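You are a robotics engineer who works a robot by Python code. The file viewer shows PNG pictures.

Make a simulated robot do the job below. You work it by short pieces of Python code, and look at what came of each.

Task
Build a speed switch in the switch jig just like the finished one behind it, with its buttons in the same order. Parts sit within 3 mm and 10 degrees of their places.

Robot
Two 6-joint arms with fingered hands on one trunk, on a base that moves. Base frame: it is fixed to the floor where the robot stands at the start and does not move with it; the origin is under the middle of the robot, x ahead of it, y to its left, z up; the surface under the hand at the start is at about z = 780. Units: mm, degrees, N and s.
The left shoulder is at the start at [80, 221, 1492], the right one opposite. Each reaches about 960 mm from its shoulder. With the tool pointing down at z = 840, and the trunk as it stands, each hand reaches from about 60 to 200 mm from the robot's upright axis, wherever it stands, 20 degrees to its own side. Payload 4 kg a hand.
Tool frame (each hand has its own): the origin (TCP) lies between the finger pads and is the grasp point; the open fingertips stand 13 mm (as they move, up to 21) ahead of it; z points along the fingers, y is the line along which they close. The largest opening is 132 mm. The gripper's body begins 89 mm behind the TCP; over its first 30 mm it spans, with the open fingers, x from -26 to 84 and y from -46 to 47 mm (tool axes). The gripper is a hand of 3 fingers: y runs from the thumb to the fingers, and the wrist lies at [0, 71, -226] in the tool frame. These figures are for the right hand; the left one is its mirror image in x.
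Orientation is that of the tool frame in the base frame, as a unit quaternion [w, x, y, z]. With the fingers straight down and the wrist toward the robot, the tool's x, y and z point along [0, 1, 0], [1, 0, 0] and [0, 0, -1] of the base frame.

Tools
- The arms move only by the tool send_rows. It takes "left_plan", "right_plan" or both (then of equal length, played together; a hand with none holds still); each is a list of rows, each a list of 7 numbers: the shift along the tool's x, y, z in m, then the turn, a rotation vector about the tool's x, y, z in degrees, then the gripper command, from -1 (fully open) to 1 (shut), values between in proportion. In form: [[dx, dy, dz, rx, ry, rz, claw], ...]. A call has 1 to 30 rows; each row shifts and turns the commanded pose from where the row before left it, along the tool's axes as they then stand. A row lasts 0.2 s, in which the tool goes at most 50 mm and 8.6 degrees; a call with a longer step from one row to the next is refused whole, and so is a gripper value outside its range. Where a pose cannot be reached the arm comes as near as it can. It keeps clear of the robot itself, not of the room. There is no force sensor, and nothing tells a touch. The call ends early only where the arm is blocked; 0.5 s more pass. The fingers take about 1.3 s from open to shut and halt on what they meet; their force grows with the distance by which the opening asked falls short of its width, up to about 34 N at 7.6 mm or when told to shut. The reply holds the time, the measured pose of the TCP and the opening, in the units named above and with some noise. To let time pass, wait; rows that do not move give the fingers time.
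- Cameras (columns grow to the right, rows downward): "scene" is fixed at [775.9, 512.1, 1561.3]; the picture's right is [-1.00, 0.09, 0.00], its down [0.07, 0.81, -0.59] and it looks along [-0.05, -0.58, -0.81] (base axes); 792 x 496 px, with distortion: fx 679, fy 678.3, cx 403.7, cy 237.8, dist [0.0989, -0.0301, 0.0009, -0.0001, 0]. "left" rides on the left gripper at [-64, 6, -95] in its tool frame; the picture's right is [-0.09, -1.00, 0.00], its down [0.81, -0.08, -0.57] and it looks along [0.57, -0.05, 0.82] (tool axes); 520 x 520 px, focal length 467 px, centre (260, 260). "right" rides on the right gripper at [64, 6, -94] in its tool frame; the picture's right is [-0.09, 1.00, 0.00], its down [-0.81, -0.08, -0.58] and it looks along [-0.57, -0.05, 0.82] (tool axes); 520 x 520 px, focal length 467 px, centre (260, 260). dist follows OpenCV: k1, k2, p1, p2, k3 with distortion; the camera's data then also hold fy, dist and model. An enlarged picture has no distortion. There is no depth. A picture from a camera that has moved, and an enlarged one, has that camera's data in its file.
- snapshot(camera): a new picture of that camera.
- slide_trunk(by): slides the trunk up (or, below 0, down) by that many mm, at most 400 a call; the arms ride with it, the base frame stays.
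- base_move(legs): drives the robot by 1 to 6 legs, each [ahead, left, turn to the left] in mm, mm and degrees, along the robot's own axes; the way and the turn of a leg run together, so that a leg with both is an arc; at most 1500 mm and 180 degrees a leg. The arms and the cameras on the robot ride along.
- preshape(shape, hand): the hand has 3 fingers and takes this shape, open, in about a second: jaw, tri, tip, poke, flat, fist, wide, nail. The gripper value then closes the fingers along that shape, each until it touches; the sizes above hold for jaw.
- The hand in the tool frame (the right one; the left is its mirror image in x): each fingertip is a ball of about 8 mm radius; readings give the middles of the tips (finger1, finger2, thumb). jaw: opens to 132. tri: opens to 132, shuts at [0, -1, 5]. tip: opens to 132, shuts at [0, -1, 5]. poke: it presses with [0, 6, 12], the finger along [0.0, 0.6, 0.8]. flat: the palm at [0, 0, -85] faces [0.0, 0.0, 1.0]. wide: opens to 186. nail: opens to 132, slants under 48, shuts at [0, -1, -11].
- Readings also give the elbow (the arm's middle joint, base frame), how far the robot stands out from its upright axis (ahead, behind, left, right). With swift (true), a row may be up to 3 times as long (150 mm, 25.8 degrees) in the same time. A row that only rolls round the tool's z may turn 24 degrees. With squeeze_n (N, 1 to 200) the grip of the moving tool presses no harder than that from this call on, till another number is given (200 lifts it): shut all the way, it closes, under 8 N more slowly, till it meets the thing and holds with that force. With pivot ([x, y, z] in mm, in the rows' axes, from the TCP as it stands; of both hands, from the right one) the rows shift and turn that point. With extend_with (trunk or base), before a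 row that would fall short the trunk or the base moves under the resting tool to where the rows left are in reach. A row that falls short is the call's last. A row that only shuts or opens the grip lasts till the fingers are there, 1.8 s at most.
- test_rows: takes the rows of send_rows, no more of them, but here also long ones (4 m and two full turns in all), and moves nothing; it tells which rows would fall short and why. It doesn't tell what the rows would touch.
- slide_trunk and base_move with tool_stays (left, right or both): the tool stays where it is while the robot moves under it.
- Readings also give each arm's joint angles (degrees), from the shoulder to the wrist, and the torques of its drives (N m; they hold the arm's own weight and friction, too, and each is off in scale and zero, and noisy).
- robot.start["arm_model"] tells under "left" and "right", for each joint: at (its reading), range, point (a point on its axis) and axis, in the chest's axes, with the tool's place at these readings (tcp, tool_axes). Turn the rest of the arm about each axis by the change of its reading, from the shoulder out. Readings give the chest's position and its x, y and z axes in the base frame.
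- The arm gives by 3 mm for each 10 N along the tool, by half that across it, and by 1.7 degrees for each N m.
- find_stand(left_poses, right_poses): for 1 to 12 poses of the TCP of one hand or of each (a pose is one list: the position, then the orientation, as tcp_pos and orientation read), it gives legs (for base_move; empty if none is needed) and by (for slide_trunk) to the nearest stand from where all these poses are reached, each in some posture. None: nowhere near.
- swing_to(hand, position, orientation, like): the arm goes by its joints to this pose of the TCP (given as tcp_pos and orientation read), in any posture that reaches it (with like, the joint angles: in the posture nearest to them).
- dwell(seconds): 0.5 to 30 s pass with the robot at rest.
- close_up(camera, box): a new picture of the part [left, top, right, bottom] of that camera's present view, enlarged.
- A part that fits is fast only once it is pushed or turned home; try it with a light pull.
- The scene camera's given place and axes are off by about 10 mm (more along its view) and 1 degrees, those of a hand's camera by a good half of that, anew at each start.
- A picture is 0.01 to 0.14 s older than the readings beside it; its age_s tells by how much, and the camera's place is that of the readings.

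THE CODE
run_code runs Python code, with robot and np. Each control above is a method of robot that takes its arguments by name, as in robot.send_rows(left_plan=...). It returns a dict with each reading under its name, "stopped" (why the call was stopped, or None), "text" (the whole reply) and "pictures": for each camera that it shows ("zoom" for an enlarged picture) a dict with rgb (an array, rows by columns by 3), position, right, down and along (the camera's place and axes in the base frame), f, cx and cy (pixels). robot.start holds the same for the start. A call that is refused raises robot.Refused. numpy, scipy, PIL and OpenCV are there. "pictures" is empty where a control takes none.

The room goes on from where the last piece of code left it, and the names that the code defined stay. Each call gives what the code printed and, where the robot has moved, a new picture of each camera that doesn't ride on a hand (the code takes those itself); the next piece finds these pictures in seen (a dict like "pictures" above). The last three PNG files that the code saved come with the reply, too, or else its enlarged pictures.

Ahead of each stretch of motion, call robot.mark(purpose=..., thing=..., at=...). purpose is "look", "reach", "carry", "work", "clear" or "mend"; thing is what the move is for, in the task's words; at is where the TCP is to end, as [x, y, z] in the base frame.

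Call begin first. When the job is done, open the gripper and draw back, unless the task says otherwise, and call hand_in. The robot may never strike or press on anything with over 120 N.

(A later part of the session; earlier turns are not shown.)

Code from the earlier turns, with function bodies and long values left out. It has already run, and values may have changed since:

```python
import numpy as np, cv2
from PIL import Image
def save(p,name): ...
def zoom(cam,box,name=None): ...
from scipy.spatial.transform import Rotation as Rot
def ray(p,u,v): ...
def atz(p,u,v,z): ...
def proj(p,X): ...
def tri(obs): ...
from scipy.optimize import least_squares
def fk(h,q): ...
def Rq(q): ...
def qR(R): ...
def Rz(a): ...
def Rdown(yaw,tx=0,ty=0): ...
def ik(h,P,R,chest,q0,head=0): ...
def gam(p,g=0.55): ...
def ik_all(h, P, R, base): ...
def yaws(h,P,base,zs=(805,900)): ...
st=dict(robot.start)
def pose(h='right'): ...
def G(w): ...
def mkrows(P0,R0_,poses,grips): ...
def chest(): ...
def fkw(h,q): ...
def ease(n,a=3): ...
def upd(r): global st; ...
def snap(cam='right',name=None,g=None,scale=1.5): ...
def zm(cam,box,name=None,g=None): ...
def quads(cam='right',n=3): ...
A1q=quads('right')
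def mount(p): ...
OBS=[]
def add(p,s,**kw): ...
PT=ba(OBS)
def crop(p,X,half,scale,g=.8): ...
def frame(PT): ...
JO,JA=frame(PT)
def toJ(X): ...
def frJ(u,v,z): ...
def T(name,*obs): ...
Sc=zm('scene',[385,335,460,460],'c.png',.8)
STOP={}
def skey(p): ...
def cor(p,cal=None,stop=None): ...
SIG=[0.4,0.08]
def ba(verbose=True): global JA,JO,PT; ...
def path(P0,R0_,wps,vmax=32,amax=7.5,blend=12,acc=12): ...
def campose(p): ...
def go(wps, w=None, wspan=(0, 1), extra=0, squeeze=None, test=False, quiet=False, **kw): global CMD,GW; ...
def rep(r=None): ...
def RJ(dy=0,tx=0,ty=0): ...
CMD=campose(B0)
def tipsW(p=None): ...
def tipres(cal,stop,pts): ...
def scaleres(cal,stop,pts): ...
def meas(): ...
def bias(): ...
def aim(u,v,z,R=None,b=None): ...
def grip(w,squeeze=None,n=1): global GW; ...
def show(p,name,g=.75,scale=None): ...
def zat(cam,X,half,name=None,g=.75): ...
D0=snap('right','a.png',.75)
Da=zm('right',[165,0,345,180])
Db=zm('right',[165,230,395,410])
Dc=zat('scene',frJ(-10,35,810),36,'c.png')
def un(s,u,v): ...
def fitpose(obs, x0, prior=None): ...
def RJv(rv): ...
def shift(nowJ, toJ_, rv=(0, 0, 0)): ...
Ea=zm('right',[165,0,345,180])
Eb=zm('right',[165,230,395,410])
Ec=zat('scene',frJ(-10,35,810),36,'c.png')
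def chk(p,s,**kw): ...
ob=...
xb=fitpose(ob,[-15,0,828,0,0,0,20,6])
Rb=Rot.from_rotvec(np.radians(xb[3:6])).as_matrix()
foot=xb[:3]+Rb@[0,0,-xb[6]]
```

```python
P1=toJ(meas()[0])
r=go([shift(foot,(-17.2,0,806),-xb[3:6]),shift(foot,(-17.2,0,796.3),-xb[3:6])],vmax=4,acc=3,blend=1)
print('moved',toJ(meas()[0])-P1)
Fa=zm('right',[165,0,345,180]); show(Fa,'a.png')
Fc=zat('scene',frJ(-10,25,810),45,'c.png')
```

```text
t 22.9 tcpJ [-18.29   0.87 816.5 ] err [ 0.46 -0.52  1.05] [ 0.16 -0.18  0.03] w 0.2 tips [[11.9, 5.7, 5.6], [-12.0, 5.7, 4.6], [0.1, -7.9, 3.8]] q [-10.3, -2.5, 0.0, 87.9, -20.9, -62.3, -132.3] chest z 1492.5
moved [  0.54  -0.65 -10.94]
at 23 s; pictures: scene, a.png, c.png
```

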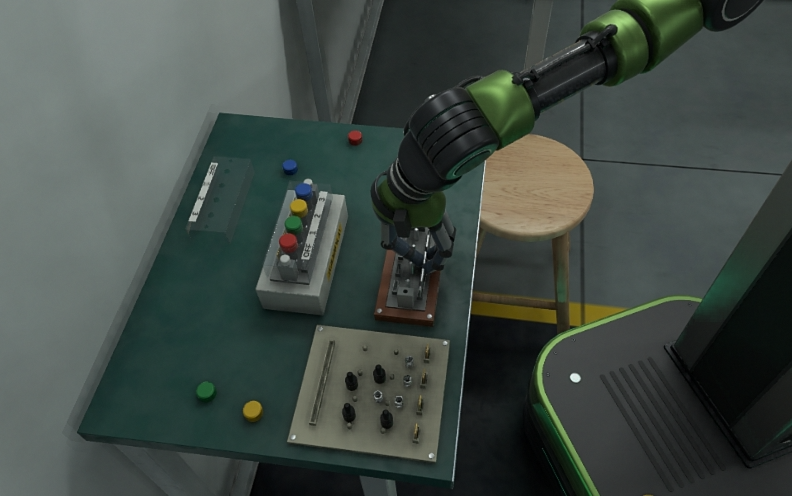

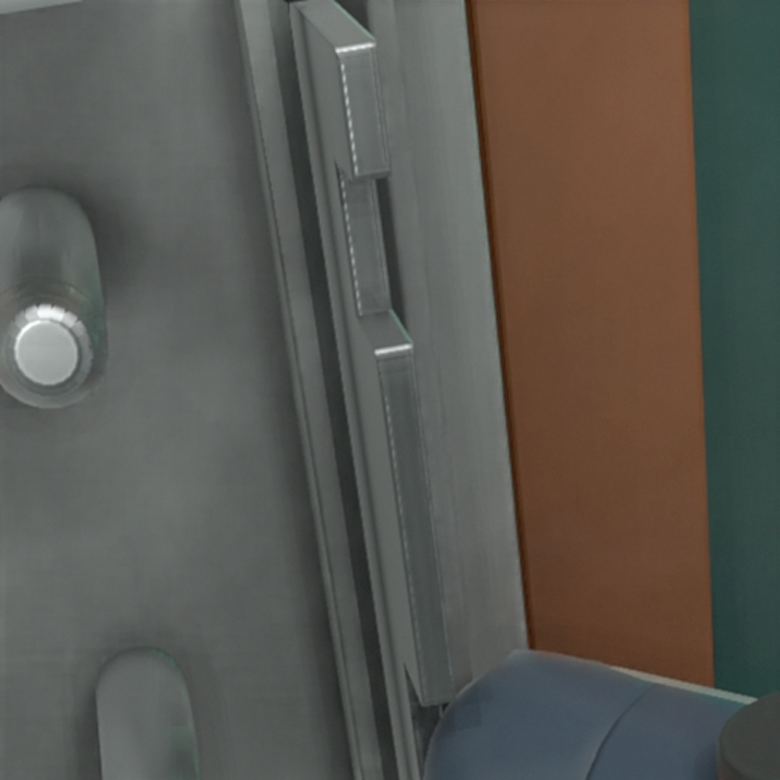

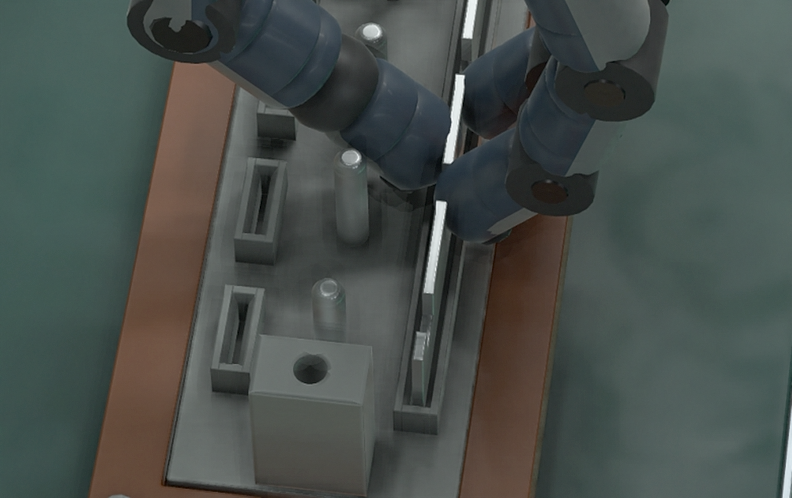

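```python
chk(Fa,1.5,p0=(46,353)); chk(Fc,1,p3=(329,286),p2=(351,157),p1=(372,31),Hl=(311,368))
ob=[(Fa,1.5,(355,47),(0,-52,0)),(Fa,1.5,(371,176),(0,-46,0)),(Fa,1.5,(393,349),(0,-38,0)),(Fa,1.5,(437,704),(0,-18,0)),
(Fc,1,(460,75),(0,-10,0)),(Fc,1,(449,163),(0,10,0)),(Fc,1,(441,202),(0,18,0)),(Fc,1,(429,292),(0,38,0)),(Fc,1,(419,360),(0,52,0))]
xb=fitpose(ob,[-17,0,815,0,0,0],lambda x:[x[4]/5])
def toolpt(p,s,u,v,x):
    P,R=campose(p) if p['cam']=='right' else p['hand']
    o,d=ray(cor(p),*un(s,u,v)); o=R.T@(o-P); d=R.T@d
    return o+d*(x-o[0])/d[0]
print('DIP hub',toolpt(D0,1.5,549,253,22.5),'PIP hub',toolpt(D0,1.5,722,344,24),'thumb ball',toolpt(D0,1.5,295,388,0),'thumb hub',toolpt(D0,1.5,98,452,12))
print('hub widths',toolpt(D0,1.5,499,262,22.5),toolpt(D0,1.5,603,255,22.5),toolpt(D0,1.5,642,345,24))
Fc['hand']=campose(Fa); print('scene DIP',toolpt(Fc,1,549,190,-22.5),'PIP',toolpt(Fc,1,604,91,-24),'thumb ball',toolpt(Fc,1,335,82,0),'hub',toolpt(Fc,1,180,35,-12))
c1=crop(Sc,frJ(-10,180,795),62,800); Image.fromarray(c1['rgb']).save('a.png')
c2=crop(A1q[2],frJ(-10,180,795),62,800); Image.fromarray(c2['rgb']).save('b.png')
Ft=zm('right',[150,370,400,520]); show(Ft,'c.png',scale=1.7)
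```

```text
p0 [0.51 1.46]; 
p3 [-0.42  0.45]; p2 [-0.44  0.31]; p1 [-0.48  0.37]; Hl [-0.46  0.38]; 
fit [-17.34  -1.3  814.97   0.13   0.     0.27] res [-0.1  0.1 -0.   0.3 -0.  -0.1  0.1 -0.3  0.2 -0.1 -0.2  0.2  0.2 -0.3 -0.1  0.2 -0.1 -0.1  0. ]
DIP hub [ 22.5   21.35 -16.37] PIP hub [ 24.    34.53 -46.03] thumb ball [  0.   -20.02 -13.25] thumb hub [ 12.   -39.83 -42.44]
hub widths [ 22.5   13.97 -18.05] [ 22.5   28.54 -18.47] [ 24.    26.36 -45.1 ]
scene DIP [-22.5   23.54 -12.51] PIP [-24.    38.24 -44.34] thumb ball [  0.   -19.83 -12.13] hub [-12.   -40.71 -40.55]
at 23 s; pictures: a.png, b.png, c.png
```

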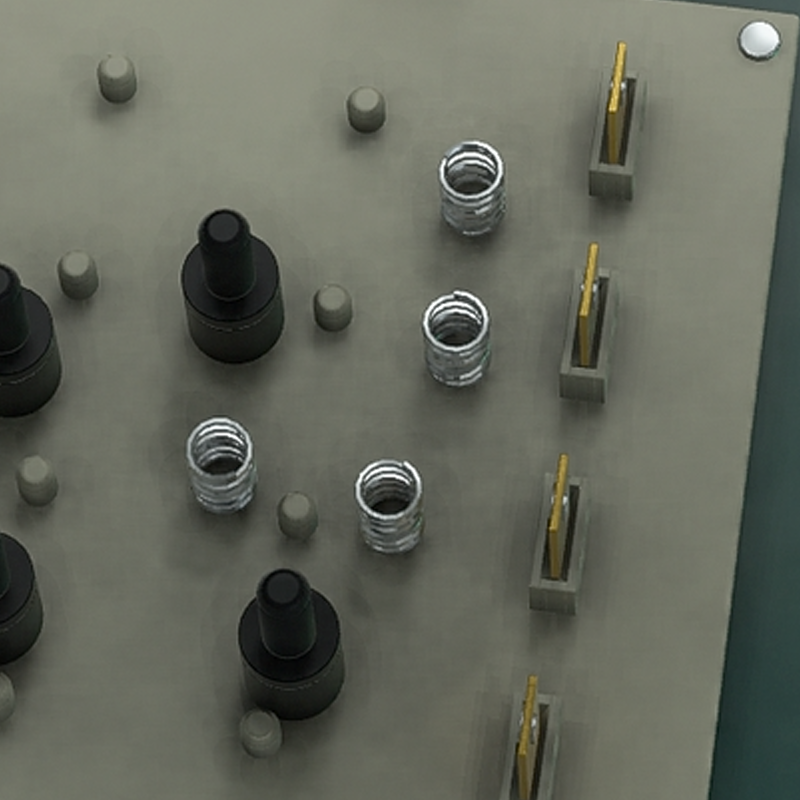

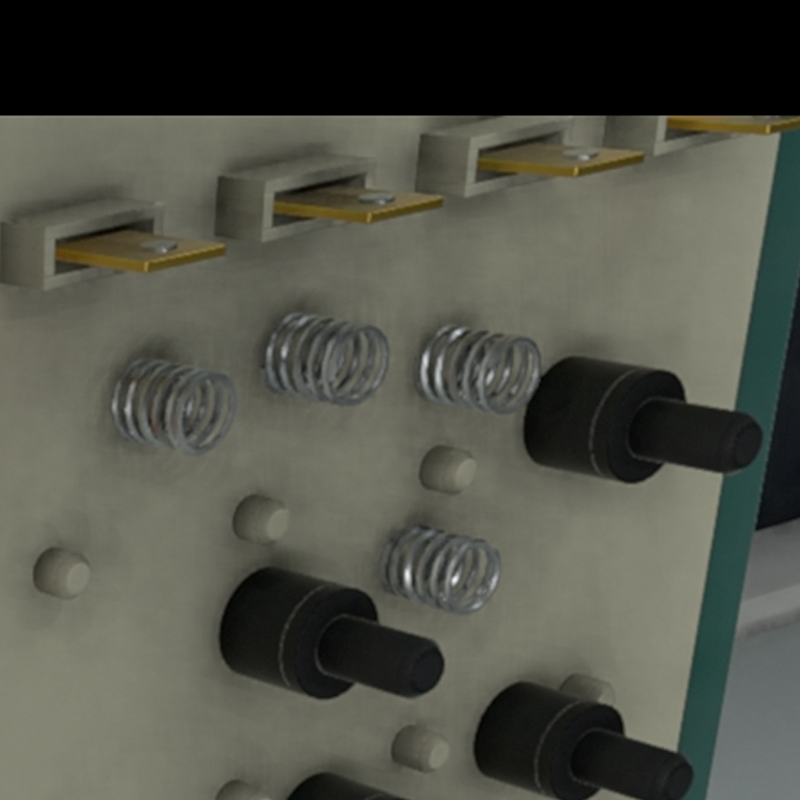

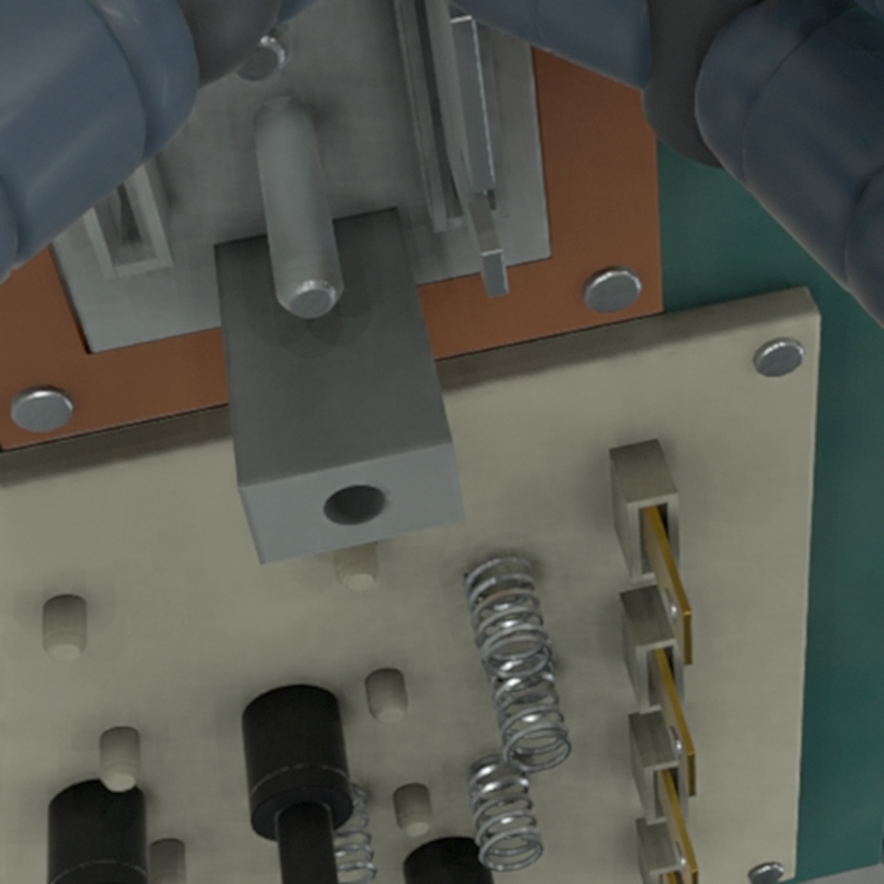

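```python
chk(Ft,1.7,Jfl=(41,410),Jnl=(612,289),Knr=(779,357),Hl=(355,504),p3=(313,298))
add(c1,1,s0=(472,168),s1=(456,317),s2=(389,486),s3=(220,443),c0a=(622,43),c0b=(614,110),c1a=(594,244),c1b=(585,313),c2a=(563,455),c2b=(554,527),c3a=(533,678),PC=(224,226),PD=(284,587),Knr=(759,39),g0=(116,69),g1=(366,100),g2=(333,298),g3=(297,506))
add(c2,1,s0=(208,411),s1=(360,365),s2=(513,374),s3=(473,576),c0a=(146,266),c0b=(225,252),c1a=(371,217),c1b=(441,203),c2a=(577,172),c2b=(643,158),c3a=(770,128),PC=(426,671),PD=(746,439),PA=(678,775),g0=(77,577),g1=(275,523),g2=(461,473))
OBS[:]=[o for o in OBS if not(o[1] is c2 and o[0] in('g0','g1','g2'))]
add(c2,1,g1=(77,577),g2=(275,523),g3=(461,473))
add(Ft,1.7,s0=(522,650),s1=(536,747),s2=(510,849),c0a=(687,613),c0b=(688,660),c1a=(691,756),c1b=(692,793),g0=(66,647),g1=(358,579),g2=(389,713),g3=(416,828))
OBS[:]=[o for o in OBS if not(o[1] is Fc)]
SIG[:]=[0.5,0.05]
ba()
for i in range(3):
    p=zat('scene',frJ(-10+i*3.3,25+i*2.1,810),45+i*1.3); q=cor(p)
    g=p['rgb'].astype(float).mean(2)
    u,v=proj(q,PT['Hl'])[0]; W=g[int(v)-25:int(v)+25,int(u)-25:int(u)+25]; m=W<(np.median(W[[0,-1]])*.8); yy,xx=np.nonzero(m)
    print(p['position'],p['f'],p['cx'],p['cy'],'hole offset px',xx.mean()+int(u)-25-u,yy.mean()+int(v)-25-v)
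```

```text
Jfl [0.71 0.51]; Jnl [0.4 0.7]; Knr [0.41 0.67]; Hl [0.17 0.99]; p3 [0.15 1.18]; 
right [ -3.36   7.6  -14.94   0.05  -0.45  -0.32] sd [0.42 0.53 0.96 0.1  0.12 0.14] 
scene [-10.26  -1.26  -8.3    0.45  -1.33   1.25] pre [ 1.17 -1.29  0.11] sd [0.65 0.7  0.08]
jig [749.68  -5.64   0.  ] -13.718683686667362
stop [ 639.2  -60.1 1052.6] [-0.14 -0.01 -0.33 -0.01  0.   -0.01]
stop [ 653.6 -156.  1066.8] [ 0.22 -0.06  0.11  0.01 -0.01  0.  ]
stop [ 680.2  -46.6 1087.9] [-0.04  0.04  0.03 -0.    0.    0.  ]
stop [714.9 -58.4 922. ] [ 0.14  0.12  0.07  0.01 -0.01 -0.03]
stop [724.  -67.  907.1] [0.21 0.97 0.08 0.   0.01 0.03]
stop [725.1 -65.8 918.5] [ 0.   -0.39 -0.16 -0.01 -0.   -0.  ]
stop [855.4  88.8 928.8] [-0.22  0.1   0.08  0.01  0.    0.  ]
stop [855.8  88.5 928.7] [-0.27  0.15  0.13  0.    0.01 -0.01]
stop [ 912.4   60.8 1067.2] [ 0.06 -1.3  -0.07 -0.03  0.    0.01]
Hl [  0.    63.04 827.87] [0.5 0.3 0.1 0.8 0.8 0.3 0.6 0.7 0.5 1. ]
Hr [ -0.   -63.04 828.08] [0.3 0.7 0.3 0.2]
Jfl [ 33.17  77.03 796.49] [0.5 0.2 0.6 1.3 1.5 0.3 0.8]
Jfr [ 33.02 -77.35 796.42] [0.3 0.5 0.3 0.2]
Jnl [-32.88  77.06 796.33] [0.3 0.8 0.5 0.2 0.4 0.8 0.5 0.7]
Jnr [-33.1  -77.01 796.32] [0.4 0.6 0.6 0.6]
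Kfl [106.69 252.11 787.35] [1.6 1.8 1.4 0.1 0.3 0.2 0.3]
Kfr [106.95 107.43 786.72] [0.7 0.9 0.9 1.1]
Knl [-56.41 252.2  787.19] [0.2 1.2 0.4]
Knr [-56.72 108.04 786.56] [0.6 0.2 0.3 0.6 0.4 0.4 0.6]
PA [ 49.84 179.82 819.71] [  1.3   1.4   0.3   2.7   3.7 167.6]
PB [ 45.8  218.26 818.98] [2.4 0.2 0.4 1.6 1.8]
PC [ 17.94 165.83 818.47] [0.8 0.5 0.8 1.1 1.3 0.1 1.2]
PD [ -0.18 220.29 818.56] [0.5 0.8 1.  0.9 1.4 1.  2.6]
Tnr [ -83.6  -278.41  774.45] [0.4 0.8]
b1 [ 86.91 142.51 806.4 ] [0.6 1.2]
b2 [ 86.8  170.46 806.41] [0.6 0.4 0.1 0.2]
b3 [ 86.85 198.67 805.77] [0.7 1.2 0.2 0.2]
c0a [-36.71 123.42 809.66] [0.2 0.7 1. ]
c0b [-36.6  134.95 809.68] [1.4 1.6 0.9]
c1a [-36.64 157.54 809.98] [0.3 0.7 1.5]
c1b [-36.58 168.78 809.85] [0.9 0.7 0.1]
c2a [-36.48 191.52 809.81] [0.3 0.2]
c2b [-36.5  202.76 809.95] [0.4 0.3]
c3a [-36.59 225.66 809.78] [0.2 0.1]
g0 [ 43.04 129.15 792.13] [0.1 0.1]
g1 [  3.29 129.12 791.52] [0.7 0.3 0.3]
g2 [  3.3  162.93 791.49] [1.  0.6 1.1]
g3 [  3.39 196.85 791.45] [0.7 1.1 2.7]
green [225.45 209.96 792.9 ] [2.1 0.2 1.  0.8]
p0 [  0.01 -42.08 821.2 ] [0.2 0.1 0.1 0.2 0.3 0.3]
p1 [ -0.02 -14.05 821.41] [0.5 0.7 0.1 0.3]
p2 [ -0.05  13.95 821.36] [0.  0.3 0.3 0.5]
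p3 [ -0.04  41.91 821.33] [1.6 0.1 0.1 0.2 0.7 0.3 0.2 1.6]
pegA [ 43.   163.19 792.77] [1.5 1.3 2. ]
pegB [ 43.08 197.39 793.47] [0.9 1.4]
pin1 [  22.41 -166.1   806.38] [0.4 0.6 0.3]
pin2 [  22.13 -200.7   807.5 ] [0.6 0.2]
red [ 124.74 -236.74  794.93] [0.1 0.1]
s0 [-15.93 142.55 799.66] [0.8 0.6 4.3]
s1 [-16.85 167.47 799.73] [0.5 1.3 2.3]
s2 [-10.76 195.45 799.6 ] [0.4 0.9 1.8]
s3 [ 15.11 192.18 800.04] [0.7 0.6]
yellow [162.32 226.65 792.69] [2.  0.5 1.1 0.2 0.5]
[ 775.9  512.1 1561.3] 4994.6 298.7 -26.1 hole offset px 2.3674886275970266 -1.710829627110229
[ 775.9  512.1 1561.3] 4853.6 320.9 -25.7 hole offset px 1.8603196086280605 -1.7802416507649355
[ 775.9  512.1 1561.3] 4716.8 341.5 -25.1 hole offset px 2.1431265156543873 -1.4423254813406174
at 23 s; pictures: 138_zoom.png, 140_zoom.png, 142_zoom.png
```

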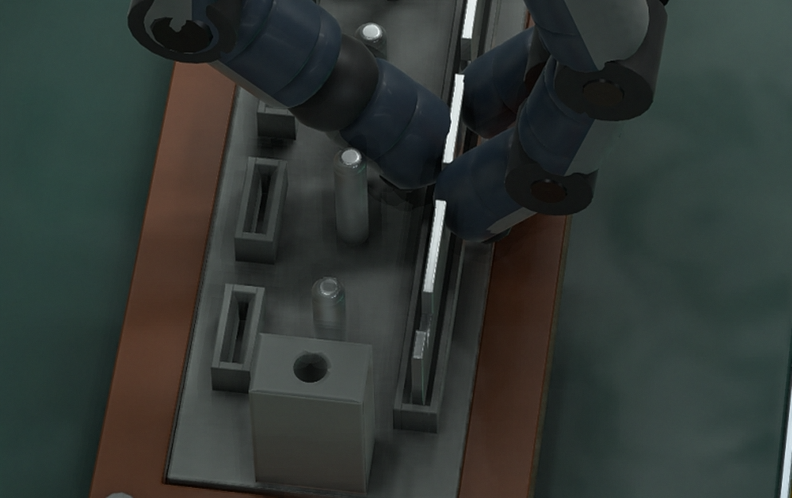

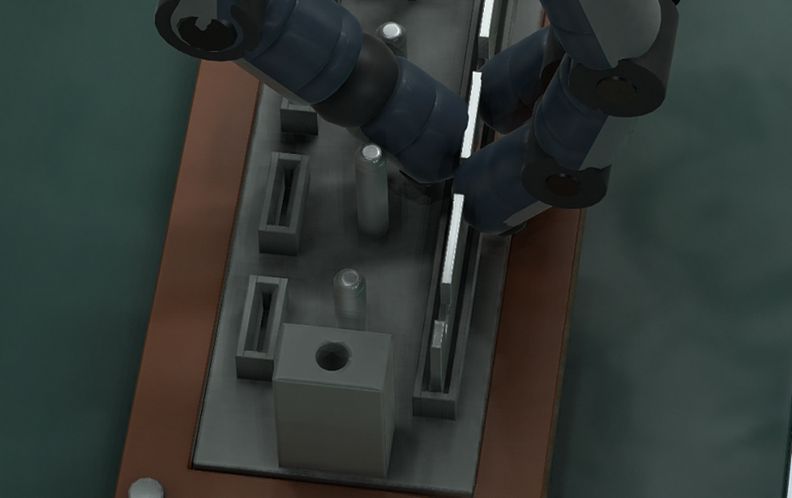

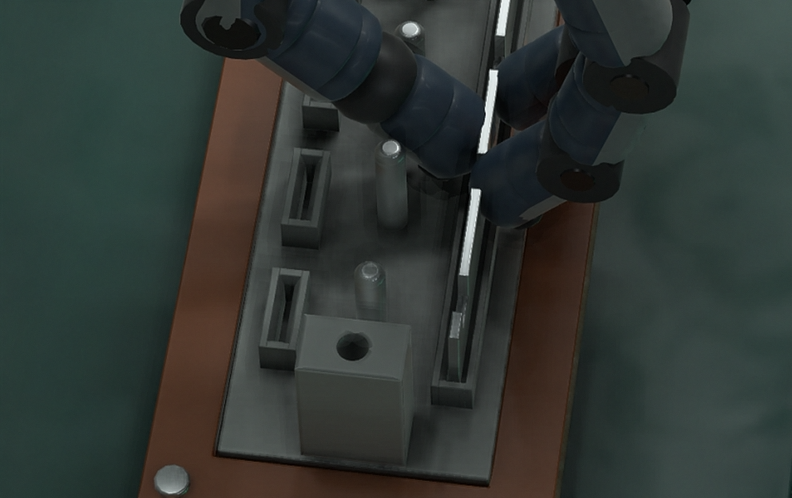

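```python
OBS[:]=[o for o in OBS if not((o[1] is c2 and o[0]=='PA') or (o[1] is Ft and o[0] in('s0','p3','Hl')))]
add(c2,1,PB=(678,775))
ba(False)
for n in PT:
    if n[0] in 'sPcgK' or n in('b2','p0','p3'): print(n,toJ(PT[n]),end=' | ')
print()
robot.mark(purpose='look',thing='the fingertip pinch shape, for the springs',at=[float(x) for x in st['left_tcp_pos']])
r=upd(robot.preshape(shape='tip',hand='left')); print(r['left_shape'],r['left_fingertips'],r['left_grip_width'])
```

```text
right [ -3.46   7.55 -15.03   0.03  -0.4   -0.4 ] sd [0.42 0.53 0.97 0.1  0.11 0.14] 
scene [-9.72 -1.81 -8.93  0.41 -1.37  1.16] pre [ 1.29 -1.25  0.1 ] sd [0.67 0.71 0.08]
jig [749.74  -5.53   0.  ] -13.642720262665208
Kfl [106.85 252.06 786.93] | Kfr [106.96 107.51 786.83] | Knl [-56.52 252.25 787.25] | Knr [-56.8  108.04 786.65] | PA [ 50.14 179.33 818.69] | PB [ 45.67 218.36 818.75] | PC [ 17.91 165.87 818.59] | PD [ -0.24 220.34 818.67] | b2 [ 86.95 170.24 805.85] | c0a [-36.78 123.41 809.75] | c0b [-36.7  134.95 809.78] | c1a [-36.73 157.55 810.09] | c1b [-36.67 168.79 809.93] | c2a [-36.56 191.54 809.91] | c2b [-36.58 202.79 810.05] | c3a [-36.67 225.71 809.88] | g0 [ 42.98 129.19 792.16] | g1 [  3.23 129.15 791.6 ] | g2 [  3.24 162.98 791.59] | g3 [  3.32 196.92 791.57] | green [225.66 209.88 792.89] | p0 [ -0.02 -42.11 821.3 ] | p3 [ -0.03  41.92 821.5 ] | s0 [-15.91 142.63 799.88] | s1 [-16.92 167.5  799.83] | s2 [-10.83 195.5  799.7 ] | s3 [ 15.06 192.25 800.16] | 
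tip [[-11.5, 73.7, 5.1], [11.5, 73.7, 4.9], [0.6, -74.9, 3.8]] 131.7
at 24 s; pictures: scene
```

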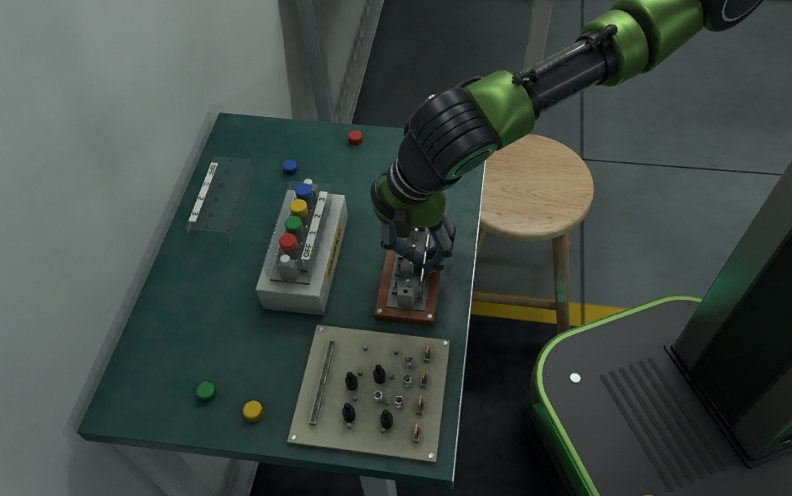

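```python
from scipy.spatial import cKDTree
def cyl(c,r,z0,z1,ds=.8):
    a=np.arange(0,2*np.pi,ds/r); side=[(c[0]+r*np.cos(t),c[1]+r*np.sin(t),z) for t in a for z in np.arange(z1,z0-.01,-ds*1.5)]
    top=[(c[0]+x,c[1]+y,z1) for x in np.arange(-r,r,ds*1.5) for y in np.arange(-r,r,ds*1.5) if x*x+y*y<r*r]
    return np.array(side+top)
def box(c,hu,hv,z0,z1,ds=1.):
    U=np.linspace(-hu,hu,int(2*hu/ds)+2);V=np.linspace(-hv,hv,int(2*hv/ds)+2);Zs=np.arange(z1,z0-.01,-ds*1.5)
    P=[(u,v,z1) for u in U for v in V]+[(u,s*hv,z) for u in U for s in(1,-1) for z in Zs]+[(s*hu,v,z) for v in V for s in(1,-1) for z in Zs]
    return np.array(P)+[c[0],c[1],0]
def plunger(c,z0): return np.vstack([cyl(c,7,z0,z0+16),cyl(c,3.8,z0+16,z0+32.3)])
OB={}
for i,v in enumerate((-42,-14,14,42)):
    OB['post%d'%i]=np.vstack([cyl((0,v),2.5,797,820.3),cyl((0,v),1.5,821,821.4)]); OB['slot%d'%i]=box((17,v),3.6,9,797,804.5)
for s in(1,-1): OB['block%d'%s]=box((0,63*s),10,6,797,828.2)
OB['barslot']=box((-17,0),4,55,797,804.5); OB['bar']=box((-17,0),1,52,804,815.2)
SPR={i:toJ(PT['s%d'%i])[:2] for i in range(4)}; PLU={n:toJ(PT[n])[:2] for n in('PA','PB','PC','PD')}
CON={i:np.array([-36.65,129.2+34*i]) for i in range(4)}
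for i in range(4):
    OB['s%d'%i]=cyl(SPR[i],5,786,800); OB['c%d'%i]=box(CON[i],.75,6,793,810); OB['ts%d'%i]=box(CON[i],3.6,9,786,793.8)
    for u in(3.3,43): OB['peg%d_%d'%(i,u)]=cyl((u,129.2+34*i),2.8,786,792)
for n in PLU: OB[n]=plunger(PLU[n],786.4)
def caps(d):
    # d: distance of the tips' middles along y
    h=(d-13.9)/2; C=[]
    for x in(12,-12):
        t=np.array([x,5.7+h,5.1]); a=np.array([x,22.4+.8*h,-14.5+.15*h]); b=np.array([x,36.4+.45*h,-45+.1*h])
        C+=[(t,a,8.5),(a-[3,0,0],a+[3,0,0],8.2),(a,b,9.5),(b,np.array([x,25,-90]),11)]
    t=np.array([0,-8.2-h,3.8]); a=np.array([0,-20-.8*h,-12.7+.15*h]); b=np.array([0,-40-.4*h,-41.5])
    C+=[(t,a,8.7),(a,b,10.5),(b,np.array([0,-30,-90]),12)]
    return C
def clear(PJ,RJm,d,skip=()):
    best=(99,None,None)
    C=[(PJ+RJm@a,PJ+RJm@b,r) for a,b,r in caps(d)]
    for n,X in OB.items():
        if n in skip or np.linalg.norm(X[0,:2]-PJ[:2])>130: continue
        for k,(a,b,r) in enumerate(C):
            if min(a[2],b[2])-r>X[:,2].max()+8: continue
            ab=b-a; t=np.clip((X-a)@ab/(ab@ab),0,1); dd=np.linalg.norm(X-a-t[:,None]*ab,axis=1).min()-r
            if dd<best[0]: best=(round(float(dd),1),n,k)
    return best
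def RL(dy=0,ru=0,rv=0): return Rot.from_rotvec(np.radians([ru,rv,0])).as_matrix()@Rdown(180+dy)
def tcp_for(pt,RJm,tool): return np.array(pt,float)-RJm@np.array(tool,float)
for i in range(4):
    print('spring',i)
    for dy in range(-90,61,10):
        R=RL(dy); P=tcp_for([*SPR[i],797],R,(0,3.6,4.6)); print('  ',dy,clear(P,R,26,skip=('s%d'%i,)),clear(P,R,18,skip=('s%d'%i,)))
for i in range(4):
    R=RL(); P=tcp_for([*CON[i],806.5],R,(0,0,4.6)); print('contact',i,clear(P,R,24,skip=('c%d'%i,)),clear(P,R,15,skip=('c%d'%i,)),clear(P,R,24,skip=('c%d'%i,'s0','s1','s2','s3')))
```

```text
spring 0
   -90 (-1.8, 'ts1', 0) (-0.5, 'c1', 1)
   -80 (-3.7, 'c1', 0) (-3.1, 'c1', 0)
   -70 (-6.5, 'c1', 0) (-4.3, 'c1', 0)
   -60 (-5.4, 'c1', 0) (-3.0, 'c1', 2)
   -50 (-5.1, 's1', 4) (-2.6, 'ts0', 0)
   -40 (-5.3, 's1', 4) (-3.0, 's1', 4)
   -30 (-4.2, 's1', 4) (-4.0, 'c0', 0)
   -20 (-6.6, 'c0', 0) (-6.6, 'c0', 0)
   -10 (-8.2, 'c0', 0) (-6.5, 'c0', 0)
   0 (-8.0, 'c0', 0) (-5.1, 'c0', 0)
   10 (-6.1, 'c0', 0) (-3.4, 'c0', 2)
   20 (-4.0, 'c0', 2) (-1.9, 'c0', 2)
   30 (-5.2, 'PC', 9) (-2.7, 'PC', 9)
   40 (-5.0, 'PC', 9) (-2.7, 'c0', 4)
   50 (-8.2, 'c0', 4) (-5.8, 'c0', 4)
   60 (-8.2, 'c0', 4) (-6.8, 'c0', 4)
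spring 1
   -90 (-8.2, 's0', 8) (-5.0, 's0', 8)
   -80 (-7.6, 's0', 8) (-4.6, 's0', 8)
   -70 (-5.1, 's0', 8) (-4.1, 'ts1', 0)
   -60 (-5.3, 'ts1', 0) (-4.9, 'c1', 0)
   -50 (-7.0, 'c1', 0) (-7.0, 'c1', 0)
   -40 (-8.4, 'c1', 0) (-8.4, 'c1', 0)
   -30 (-8.4, 'c1', 0) (-8.1, 'c1', 0)
   -20 (-8.2, 'c1', 0) (-8.2, 'c1', 0)
   -10 (-9.0, 'PC', 9) (-7.2, 'c1', 0)
   0 (-10.3, 'PC', 9) (-8.0, 'PC', 9)
   10 (-6.3, 'PC', 9) (-5.1, 'PC', 9)
   20 (-5.1, 'c1', 4) (-4.4, 'c1', 4)
   30 (-8.2, 'c1', 4) (-7.7, 'c1', 4)
   40 (-8.3, 'c1', 4) (-8.3, 'c1', 4)
   50 (-8.1, 'c1', 4) (-8.2, 'c1', 4)
   60 (-8.3, 'c1', 4) (-7.7, 'c1', 4)
spring 2
   -90 (-9.0, 'PD', 6) (-9.3, 'PD', 6)
   -80 (-9.2, 'PD', 6) (-9.4, 'PD', 6)
   -70 (-6.7, 'PD', 5) (-7.6, 'PD', 5)
   -60 (-5.5, 'PD', 4) (-4.1, 'PD', 5)
   -50 (-5.4, 'c2', 0) (-3.3, 'c2', 0)
   -40 (-6.3, 'c2', 0) (-3.9, 'c2', 0)
   -30 (-6.6, 'c2', 0) (-4.0, 'c2', 0)
   -20 (-6.3, 'c2', 0) (-3.5, 'c2', 0)
   -10 (-7.2, 's3', 8) (-4.0, 's3', 8)
   0 (-6.7, 's3', 8) (-3.7, 's3', 8)
   10 (-5.4, 'c2', 4) (-3.0, 'c2', 6)
   20 (-6.3, 'c2', 4) (-3.5, 'c2', 4)
   30 (-6.6, 'c2', 4) (-4.0, 'c2', 4)
   40 (-6.3, 'c2', 4) (-3.9, 'c2', 4)
   50 (-6.6, 'PD', 8) (-6.4, 'PD', 9)
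   60 (-10.4, 'PD', 9) (-10.3, 'PD', 9)
spring 3
   -90 (-10.3, 'PC', 9) (-10.2, 'PC', 9)
   -80 (-10.1, 'PC', 9) (-10.3, 'PC', 9)
   -70 (-7.7, 'PC', 8) (-7.9, 'PC', 9)
   -60 (-4.6, 'PC', 8) (-3.5, 'PC', 9)
   -50 (-4.9, 'PD', 6) (-2.5, 'PD', 6)
   -40 (-8.6, 'PD', 6) (-5.6, 'PD', 6)
   -30 (-8.1, 'PD', 6) (-6.2, 'PD', 6)
   -20 (-8.8, 'PA', 9) (-6.1, 'PA', 9)
   -10 (-6.1, 'PA', 9) (-4.3, 'PA', 9)
   0 (-1.7, 'peg2_3', 4) (-0.1, 'PA', 9)
   10 (-3.1, 'peg2_3', 4) (-1.4, 'peg2_3', 4)
   20 (-3.9, 'peg2_3', 4) (-2.9, 'peg2_3', 4)
   30 (-4.1, 's2', 4) (-3.8, 'peg2_3', 4)
   40 (-6.3, 'PB', 9) (-4.3, 'PC', 0)
   50 (-6.8, 'PC', 0) (-7.2, 'PC', 1)
   60 (-9.0, 'PC', 2) (-9.3, 'PC', 2)
contact 0 (4.0, 's0', 8) (4.3, 'ts0', 0) (6.0, 'ts0', 4)
contact 1 (-0.9, 's1', 8) (1.3, 's1', 8) (6.0, 'ts1', 4)
contact 2 (1.9, 's2', 8) (4.3, 'ts2', 0) (6.0, 'ts2', 4)
contact 3 (2.8, 'PD', 9) (4.3, 'ts3', 0) (2.8, 'PD', 9)
at 24 s; pictures: none, as the robot has not moved
```

```python
GH=20.5
def cpose(v0,depth,ru,rv,dy=0,du=0,dv=0,d=15):
    R=RL(dy,ru,rv); P=tcp_for([17+du,v0+dv,804.5-depth],R,(0,0.7,4.6+GH)); return P,R
for v0 in(14,):
    for depth in(0,2,4,6,7.5):
        print(v0,depth,[clear(*cpose(v0,depth,0,rv),15) for rv in(-5,0,5,10)],clear(*cpose(v0,depth,0,0),22))
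v0=42
for depth in(1.5,3,4.5):
    print('depth',depth)
    for ru in(0,5,10,15,20):
        print('  ru',ru,[clear(*cpose(v0,depth,ru,rv),15)[:2] for rv in(0,5,10,15,20,25)])
```

```text
14 0 [(4.5, 'post2', 4), (5.9, 'post2', 4), (7.3, 'post2', 0), (8.7, 'post2', 4)] (4.1, 'post2', 4)
14 2 [(3.6, 'post2', 0), (5.0, 'post2', 4), (6.4, 'post2', 0), (8.0, 'post2', 4)] (3.3, 'post2', 0)
14 4 [(2.8, 'post2', 0), (4.1, 'post2', 0), (5.6, 'post2', 4), (7.2, 'post2', 4)] (2.6, 'post2', 0)
14 6 [(2.2, 'post2', 4), (3.4, 'post2', 4), (4.8, 'post2', 4), (6.4, 'post2', 0)] (2.1, 'post2', 4)
14 7.5 [(1.8, 'post2', 4), (2.8, 'post2', 0), (4.2, 'post2', 4), (5.0, 'slot2', 4)] (1.7, 'post2', 4)
depth 1.5
  ru 0 [(-5.5, 'block1'), (-5.5, 'block1'), (-4.9, 'block1'), (-3.3, 'block1'), (-1.3, 'block1'), (0.8, 'block1')]
  ru 5 [(-3.6, 'block1'), (-3.3, 'block1'), (-2.7, 'block1'), (-1.4, 'block1'), (0.3, 'block1'), (2.2, 'block1')]
  ru 10 [(-1.7, 'block1'), (-1.2, 'block1'), (-0.5, 'block1'), (0.6, 'block1'), (2.1, 'block1'), (3.7, 'block1')]
  ru 15 [(0.2, 'block1'), (0.8, 'block1'), (1.5, 'block1'), (2.6, 'block1'), (3.9, 'block1'), (5.4, 'block1')]
  ru 20 [(-0.7, 'post2'), (0.9, 'post2'), (2.7, 'post2'), (4.4, 'block1'), (5.5, 'slot2'), (5.3, 'slot2')]
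depth 3
  ru 0 [(-5.5, 'block1'), (-5.5, 'block1'), (-5.2, 'block1'), (-3.8, 'block1'), (-1.8, 'block1'), (0.4, 'block1')]
  ru 5 [(-3.6, 'block1'), (-3.3, 'block1'), (-2.9, 'block1'), (-1.7, 'block1'), (-0.1, 'block1'), (1.9, 'block1')]
  ru 10 [(-1.7, 'block1'), (-1.2, 'block1'), (-0.6, 'block1'), (0.4, 'block1'), (1.8, 'block1'), (3.6, 'block1')]
  ru 15 [(0.2, 'block1'), (0.8, 'block1'), (1.5, 'block1'), (2.5, 'block1'), (3.8, 'block1'), (5.3, 'block1')]
  ru 20 [(-1.6, 'post2'), (-0.0, 'post2'), (1.8, 'post2'), (3.8, 'post2'), (4.0, 'slot2'), (3.8, 'slot2')]
depth 4.5
  ru 0 [(-5.5, 'block1'), (-5.5, 'block1'), (-5.5, 'block1'), (-4.3, 'block1'), (-2.3, 'block1'), (0.0, 'block1')]
  ru 5 [(-3.6, 'block1'), (-3.3, 'block1'), (-3.0, 'block1'), (-2.0, 'block1'), (-0.4, 'block1'), (1.6, 'block1')]
  ru 10 [(-1.7, 'block1'), (-1.2, 'block1'), (-0.6, 'block1'), (0.3, 'block1'), (1.7, 'block1'), (3.4, 'block1')]
  ru 15 [(0.0, 'post2'), (0.8, 'block1'), (1.5, 'block1'), (2.5, 'block1'), (3.7, 'block1'), (4.0, 'slot2')]
  ru 20 [(-2.5, 'post2'), (-0.9, 'post2'), (0.9, 'post2'), (2.5, 'slot2'), (2.5, 'slot2'), (2.3, 'slot2')]
at 24 s; pictures: none, as the robot has not moved
```

```python
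robot.mark(purpose='clear',thing='latch bar',at=[float(x) for x in frJ(-17,0,852)])
r=grip(9)
b=(np.zeros(3),np.eye(3)); now=toJ(CMD[0])
robot.mark(purpose='reach',thing='first contact',at=[float(x) for x in frJ(-36,129.2,811.5)])
r=go([(frJ(now[0],now[1],856),CMD[1]),aim(-36,118,852,b=b),aim(-36,129.2,826,b=b)],vmax=32,blend=12)
G0=snap('right','a.png',.75); print(toJ(campose(G0)[0]))
Gs=zat('scene',frJ(-20,135,805),40,'b.png')
Gj=zat('scene',frJ(0,0,810),62,'c.png')
```

```text
t 25.3 tcpJ [-18.03   1.21 815.1 ] err [ 0.8  -0.64 -0.35] [-0.02 -0.2  -0.12] w 6.4 tips [[11.7, 12.2, 5.7], [-11.9, 11.6, 4.5], [-0.1, -13.4, 4.0]] q [-10.3, -2.5, 0.0, 87.7, -21.0, -62.2, -132.2] chest z 1492.4
t 27.6 tcpJ [-33.85 127.85 824.5 ] err [ 2.15 -1.35 -1.5 ] [-0.16 -0.02 -0.17] w 8.4 tips [[11.7, 12.2, 5.7], [-11.9, 11.6, 4.5], [0.0, -14.4, 3.6]] q [-29.2, 7.4, 0.0, 76.5, -37.1, -65.3, -111.5] chest z 1491.7
[-33.64 127.77 824.17]
at 28 s; pictures: scene, a.png, b.png, c.png
```

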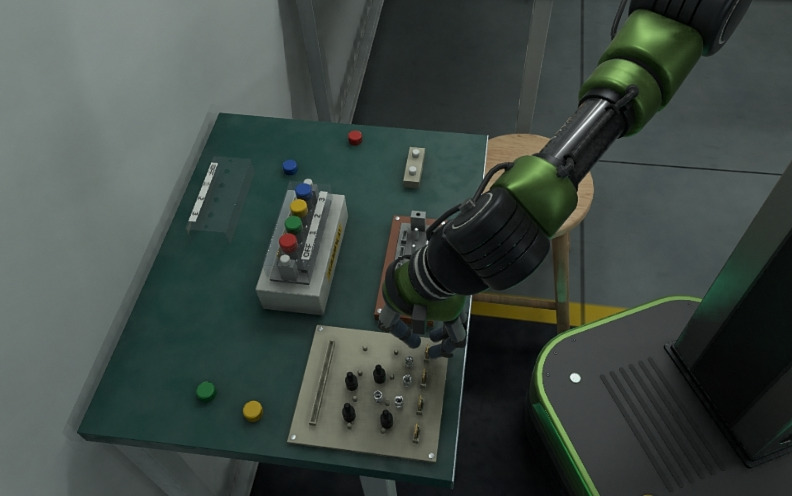

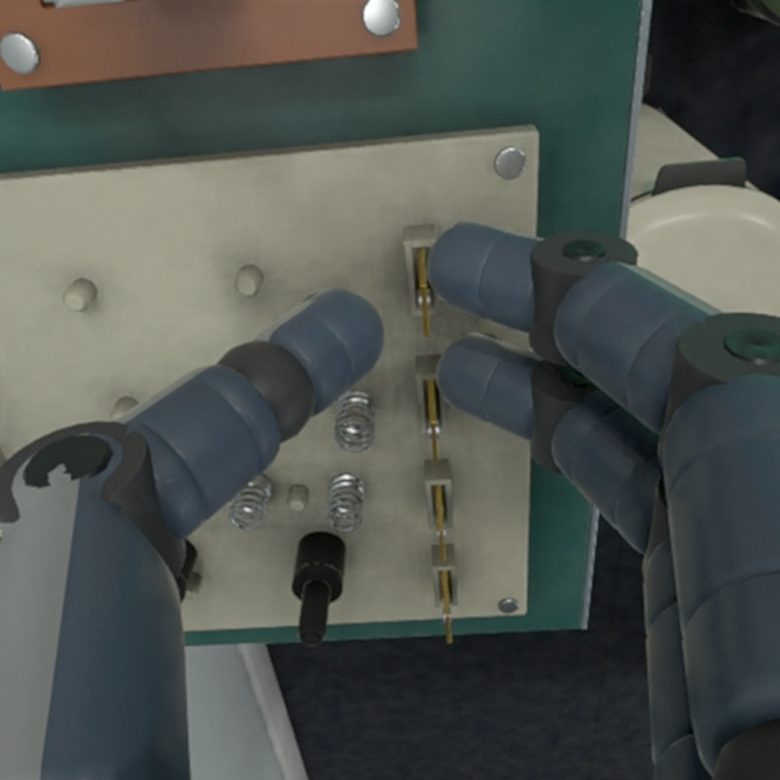

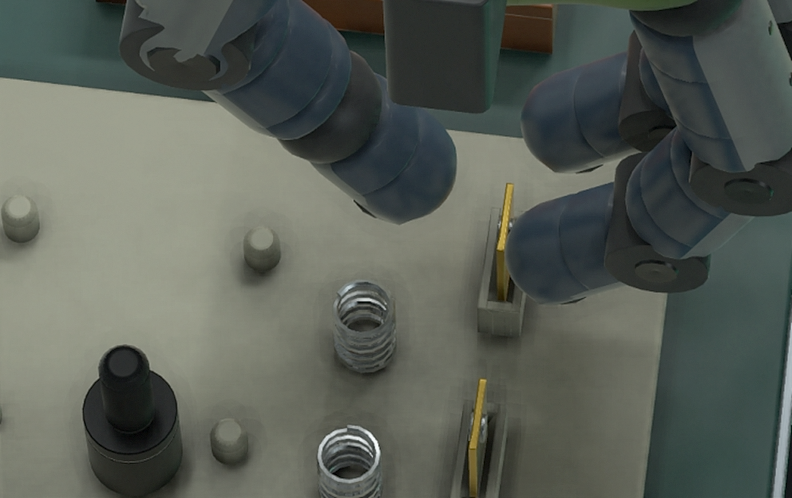

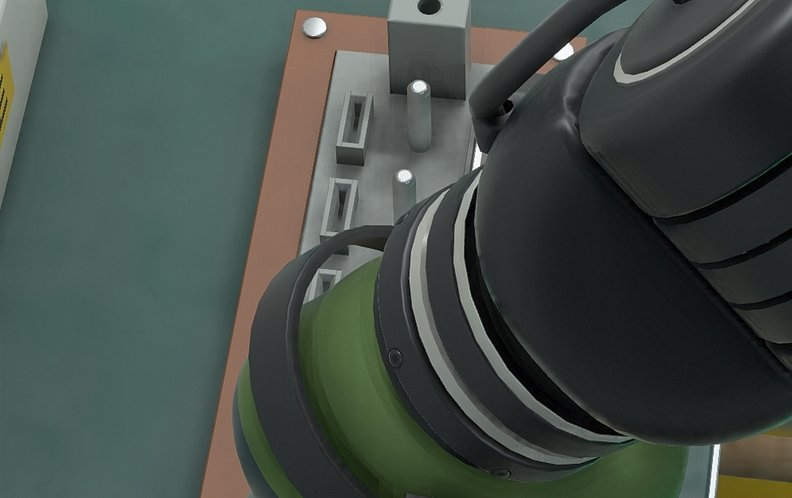

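```python
def loc(*views,sig=(0.7,0.06),keep=True):
    # views: (pic,scale,dict name->uv); solves this stop's camera error, returns TCP pose
    k=skey(views[0][0])
    def f(x):
        out=[]
        for p,s,D in views:
            q=cor(p,None,{k:x})
            for n,uv in D.items():
                X=PT[n] if isinstance(n,str) else frJ(*n); d=np.linalg.norm(X-q['position'])/q['f']
                out+=list((proj(q,X)[0]-un(s,*uv))*d/(0.12+0.6*d))
        return np.r_[out,x[:3]/sig[0],x[3:]/sig[1]]
    s=least_squares(f,np.zeros(6),loss='soft_l1'); STOP[k]=s.x
    if keep:
        for p,sc,D in views: add(p,sc,**{n:uv for n,uv in D.items() if isinstance(n,str)})
    P,R=tcp(views[0][0]); print('loc',s.x,'res',np.round(np.hypot(s.fun[:-6:2],s.fun[1:-6:2]),1),'tcpJ',toJ(P)); return P,R
def tcp(p):
    P,R=campose(p); s=STOP.get(skey(p),np.zeros(6)); D=Rot.from_rotvec(np.radians(s[3:])).as_matrix()
    return p['position']+s[:3]+D@(P-p['position']),D@R
P,R=loc((G0,1.5,dict(Jfl=(19,52),Jnl=(381,16),Knr=(510,162),g0=(78,298),g1=(247,283),g3=(298,503),Knl=(508,605),PD=(311,637))))
b=(CMD[0]-P,np.eye(3))
r=go([aim(-36.1,129.2,819,b=b),aim(-36.1,129.2,811.6,b=b)],vmax=6,acc=4,blend=2)
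r=grip(0,squeeze=4)
H0=zat('right',frJ(-36,129,805),24,'a.png'); Hs=zat('scene',frJ(-33,129,805),30,'b.png'); print(toJ(campose(H0)[0]))
```

```text
loc [-0.33  0.02  0.36 -0.   -0.    0.01] res [0.5 1.3 0.3 2.3 1.9 1.  0.2 1.4] tcpJ [-33.96 127.71 824.53]
t 28.8 tcpJ [-38.16 129.89 812.8 ] err [-0.02 -0.8  -0.27] [-0.16 -0.02 -0.17] w 8.4 tips [[11.7, 12.2, 5.7], [-11.9, 11.6, 4.5], [0.0, -14.4, 3.6]] q [-29.8, 7.9, 0.0, 73.9, -37.8, -64.0, -109.6] chest z 1491.7
t 29.9 tcpJ [-38.21 129.68 812.7 ] err [-0.07 -1.02 -0.37] [-0.16 -0.02 -0.17] w 0.0 tips [[12.0, 5.3, 5.8], [-12.5, 6.1, 5.5], [-0.1, -7.1, 4.9]] q [-29.8, 7.9, 0.0, 73.9, -37.8, -63.9, -109.6] chest z 1491.7
[-37.11 129.98 811.54]
at 30 s; pictures: scene, a.png, b.png
```

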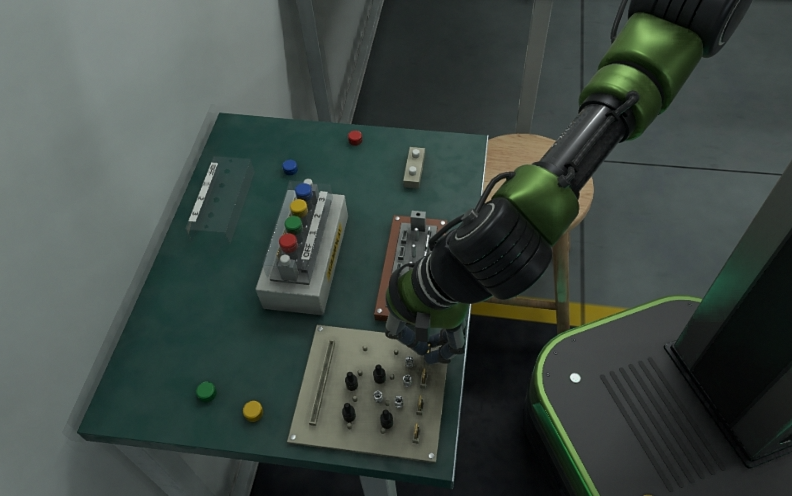

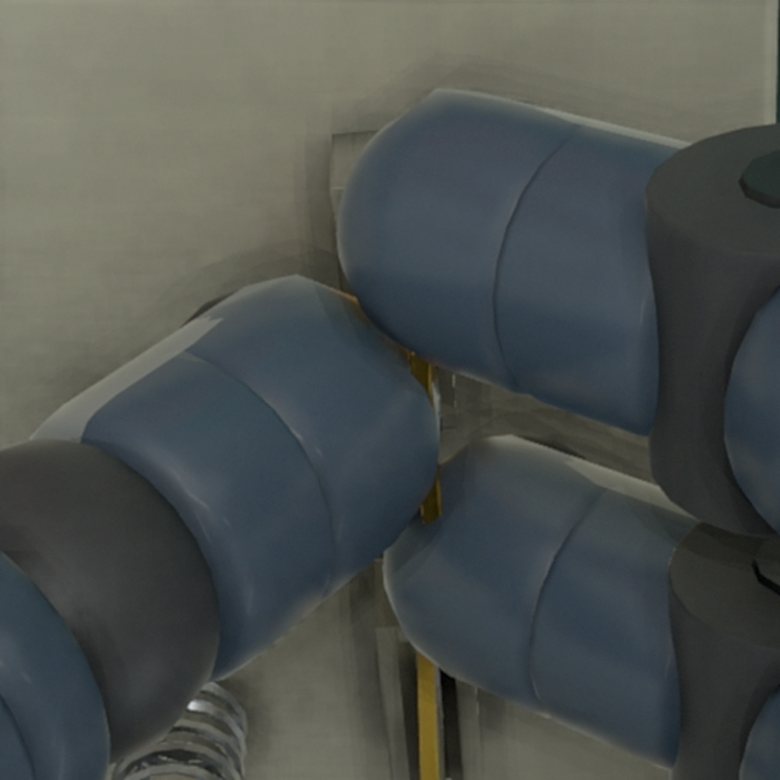

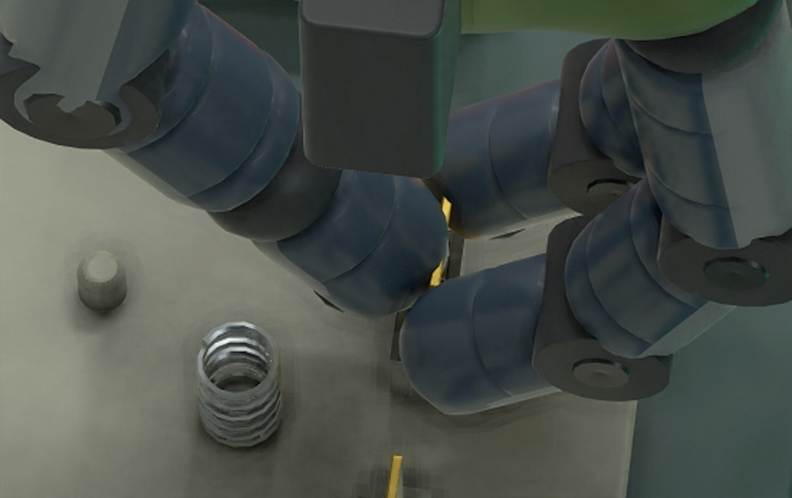

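```python
def RW(RJm): return Rz(JA)@RJm
def place(pt,RJm,tool,b=(np.zeros(3),np.eye(3))): return (frJ(*tcp_for(pt,RJm,tool))+b[0], b[1]@RW(RJm))
FT=(0,0.3,25.1)
now=toJ(CMD[0]); Rt=RL(0,13,6)
robot.mark(purpose='carry',thing='first contact',at=[float(x) for x in place((17,42,801),Rt,FT)[0]])
r=go([(frJ(now[0],now[1],835),CMD[1]),(frJ(now[0],now[1]-8,866),CMD[1]),place((17,44,840),Rt,FT),place((17,41,812),Rt,FT)],vmax=26,blend=8,acc=8)
I0=snap('right','a.png',.75); print(toJ(campose(I0)[0]))
I1=zat('right',frJ(17,42,815),24,'b.png'); Is=zat('scene',frJ(12,40,815),36,'c.png')
```

```text
t 32.5 tcpJ [ 20.58  36.31 836.  ] err [ 0.68  0.94 -0.29] [-0.32  0.11 -0.07] w 0.0 tips [[12.3, 4.2, 5.2], [-12.3, 5.0, 5.3], [0.4, -6.4, 4.6]] q [-6.7, -1.0, 0.0, 88.3, -13.1, -53.4, -135.3] chest z 1491.7
[ 21.66  35.93 835.33]
at 32 s; pictures: scene, a.png, b.png, c.png
```

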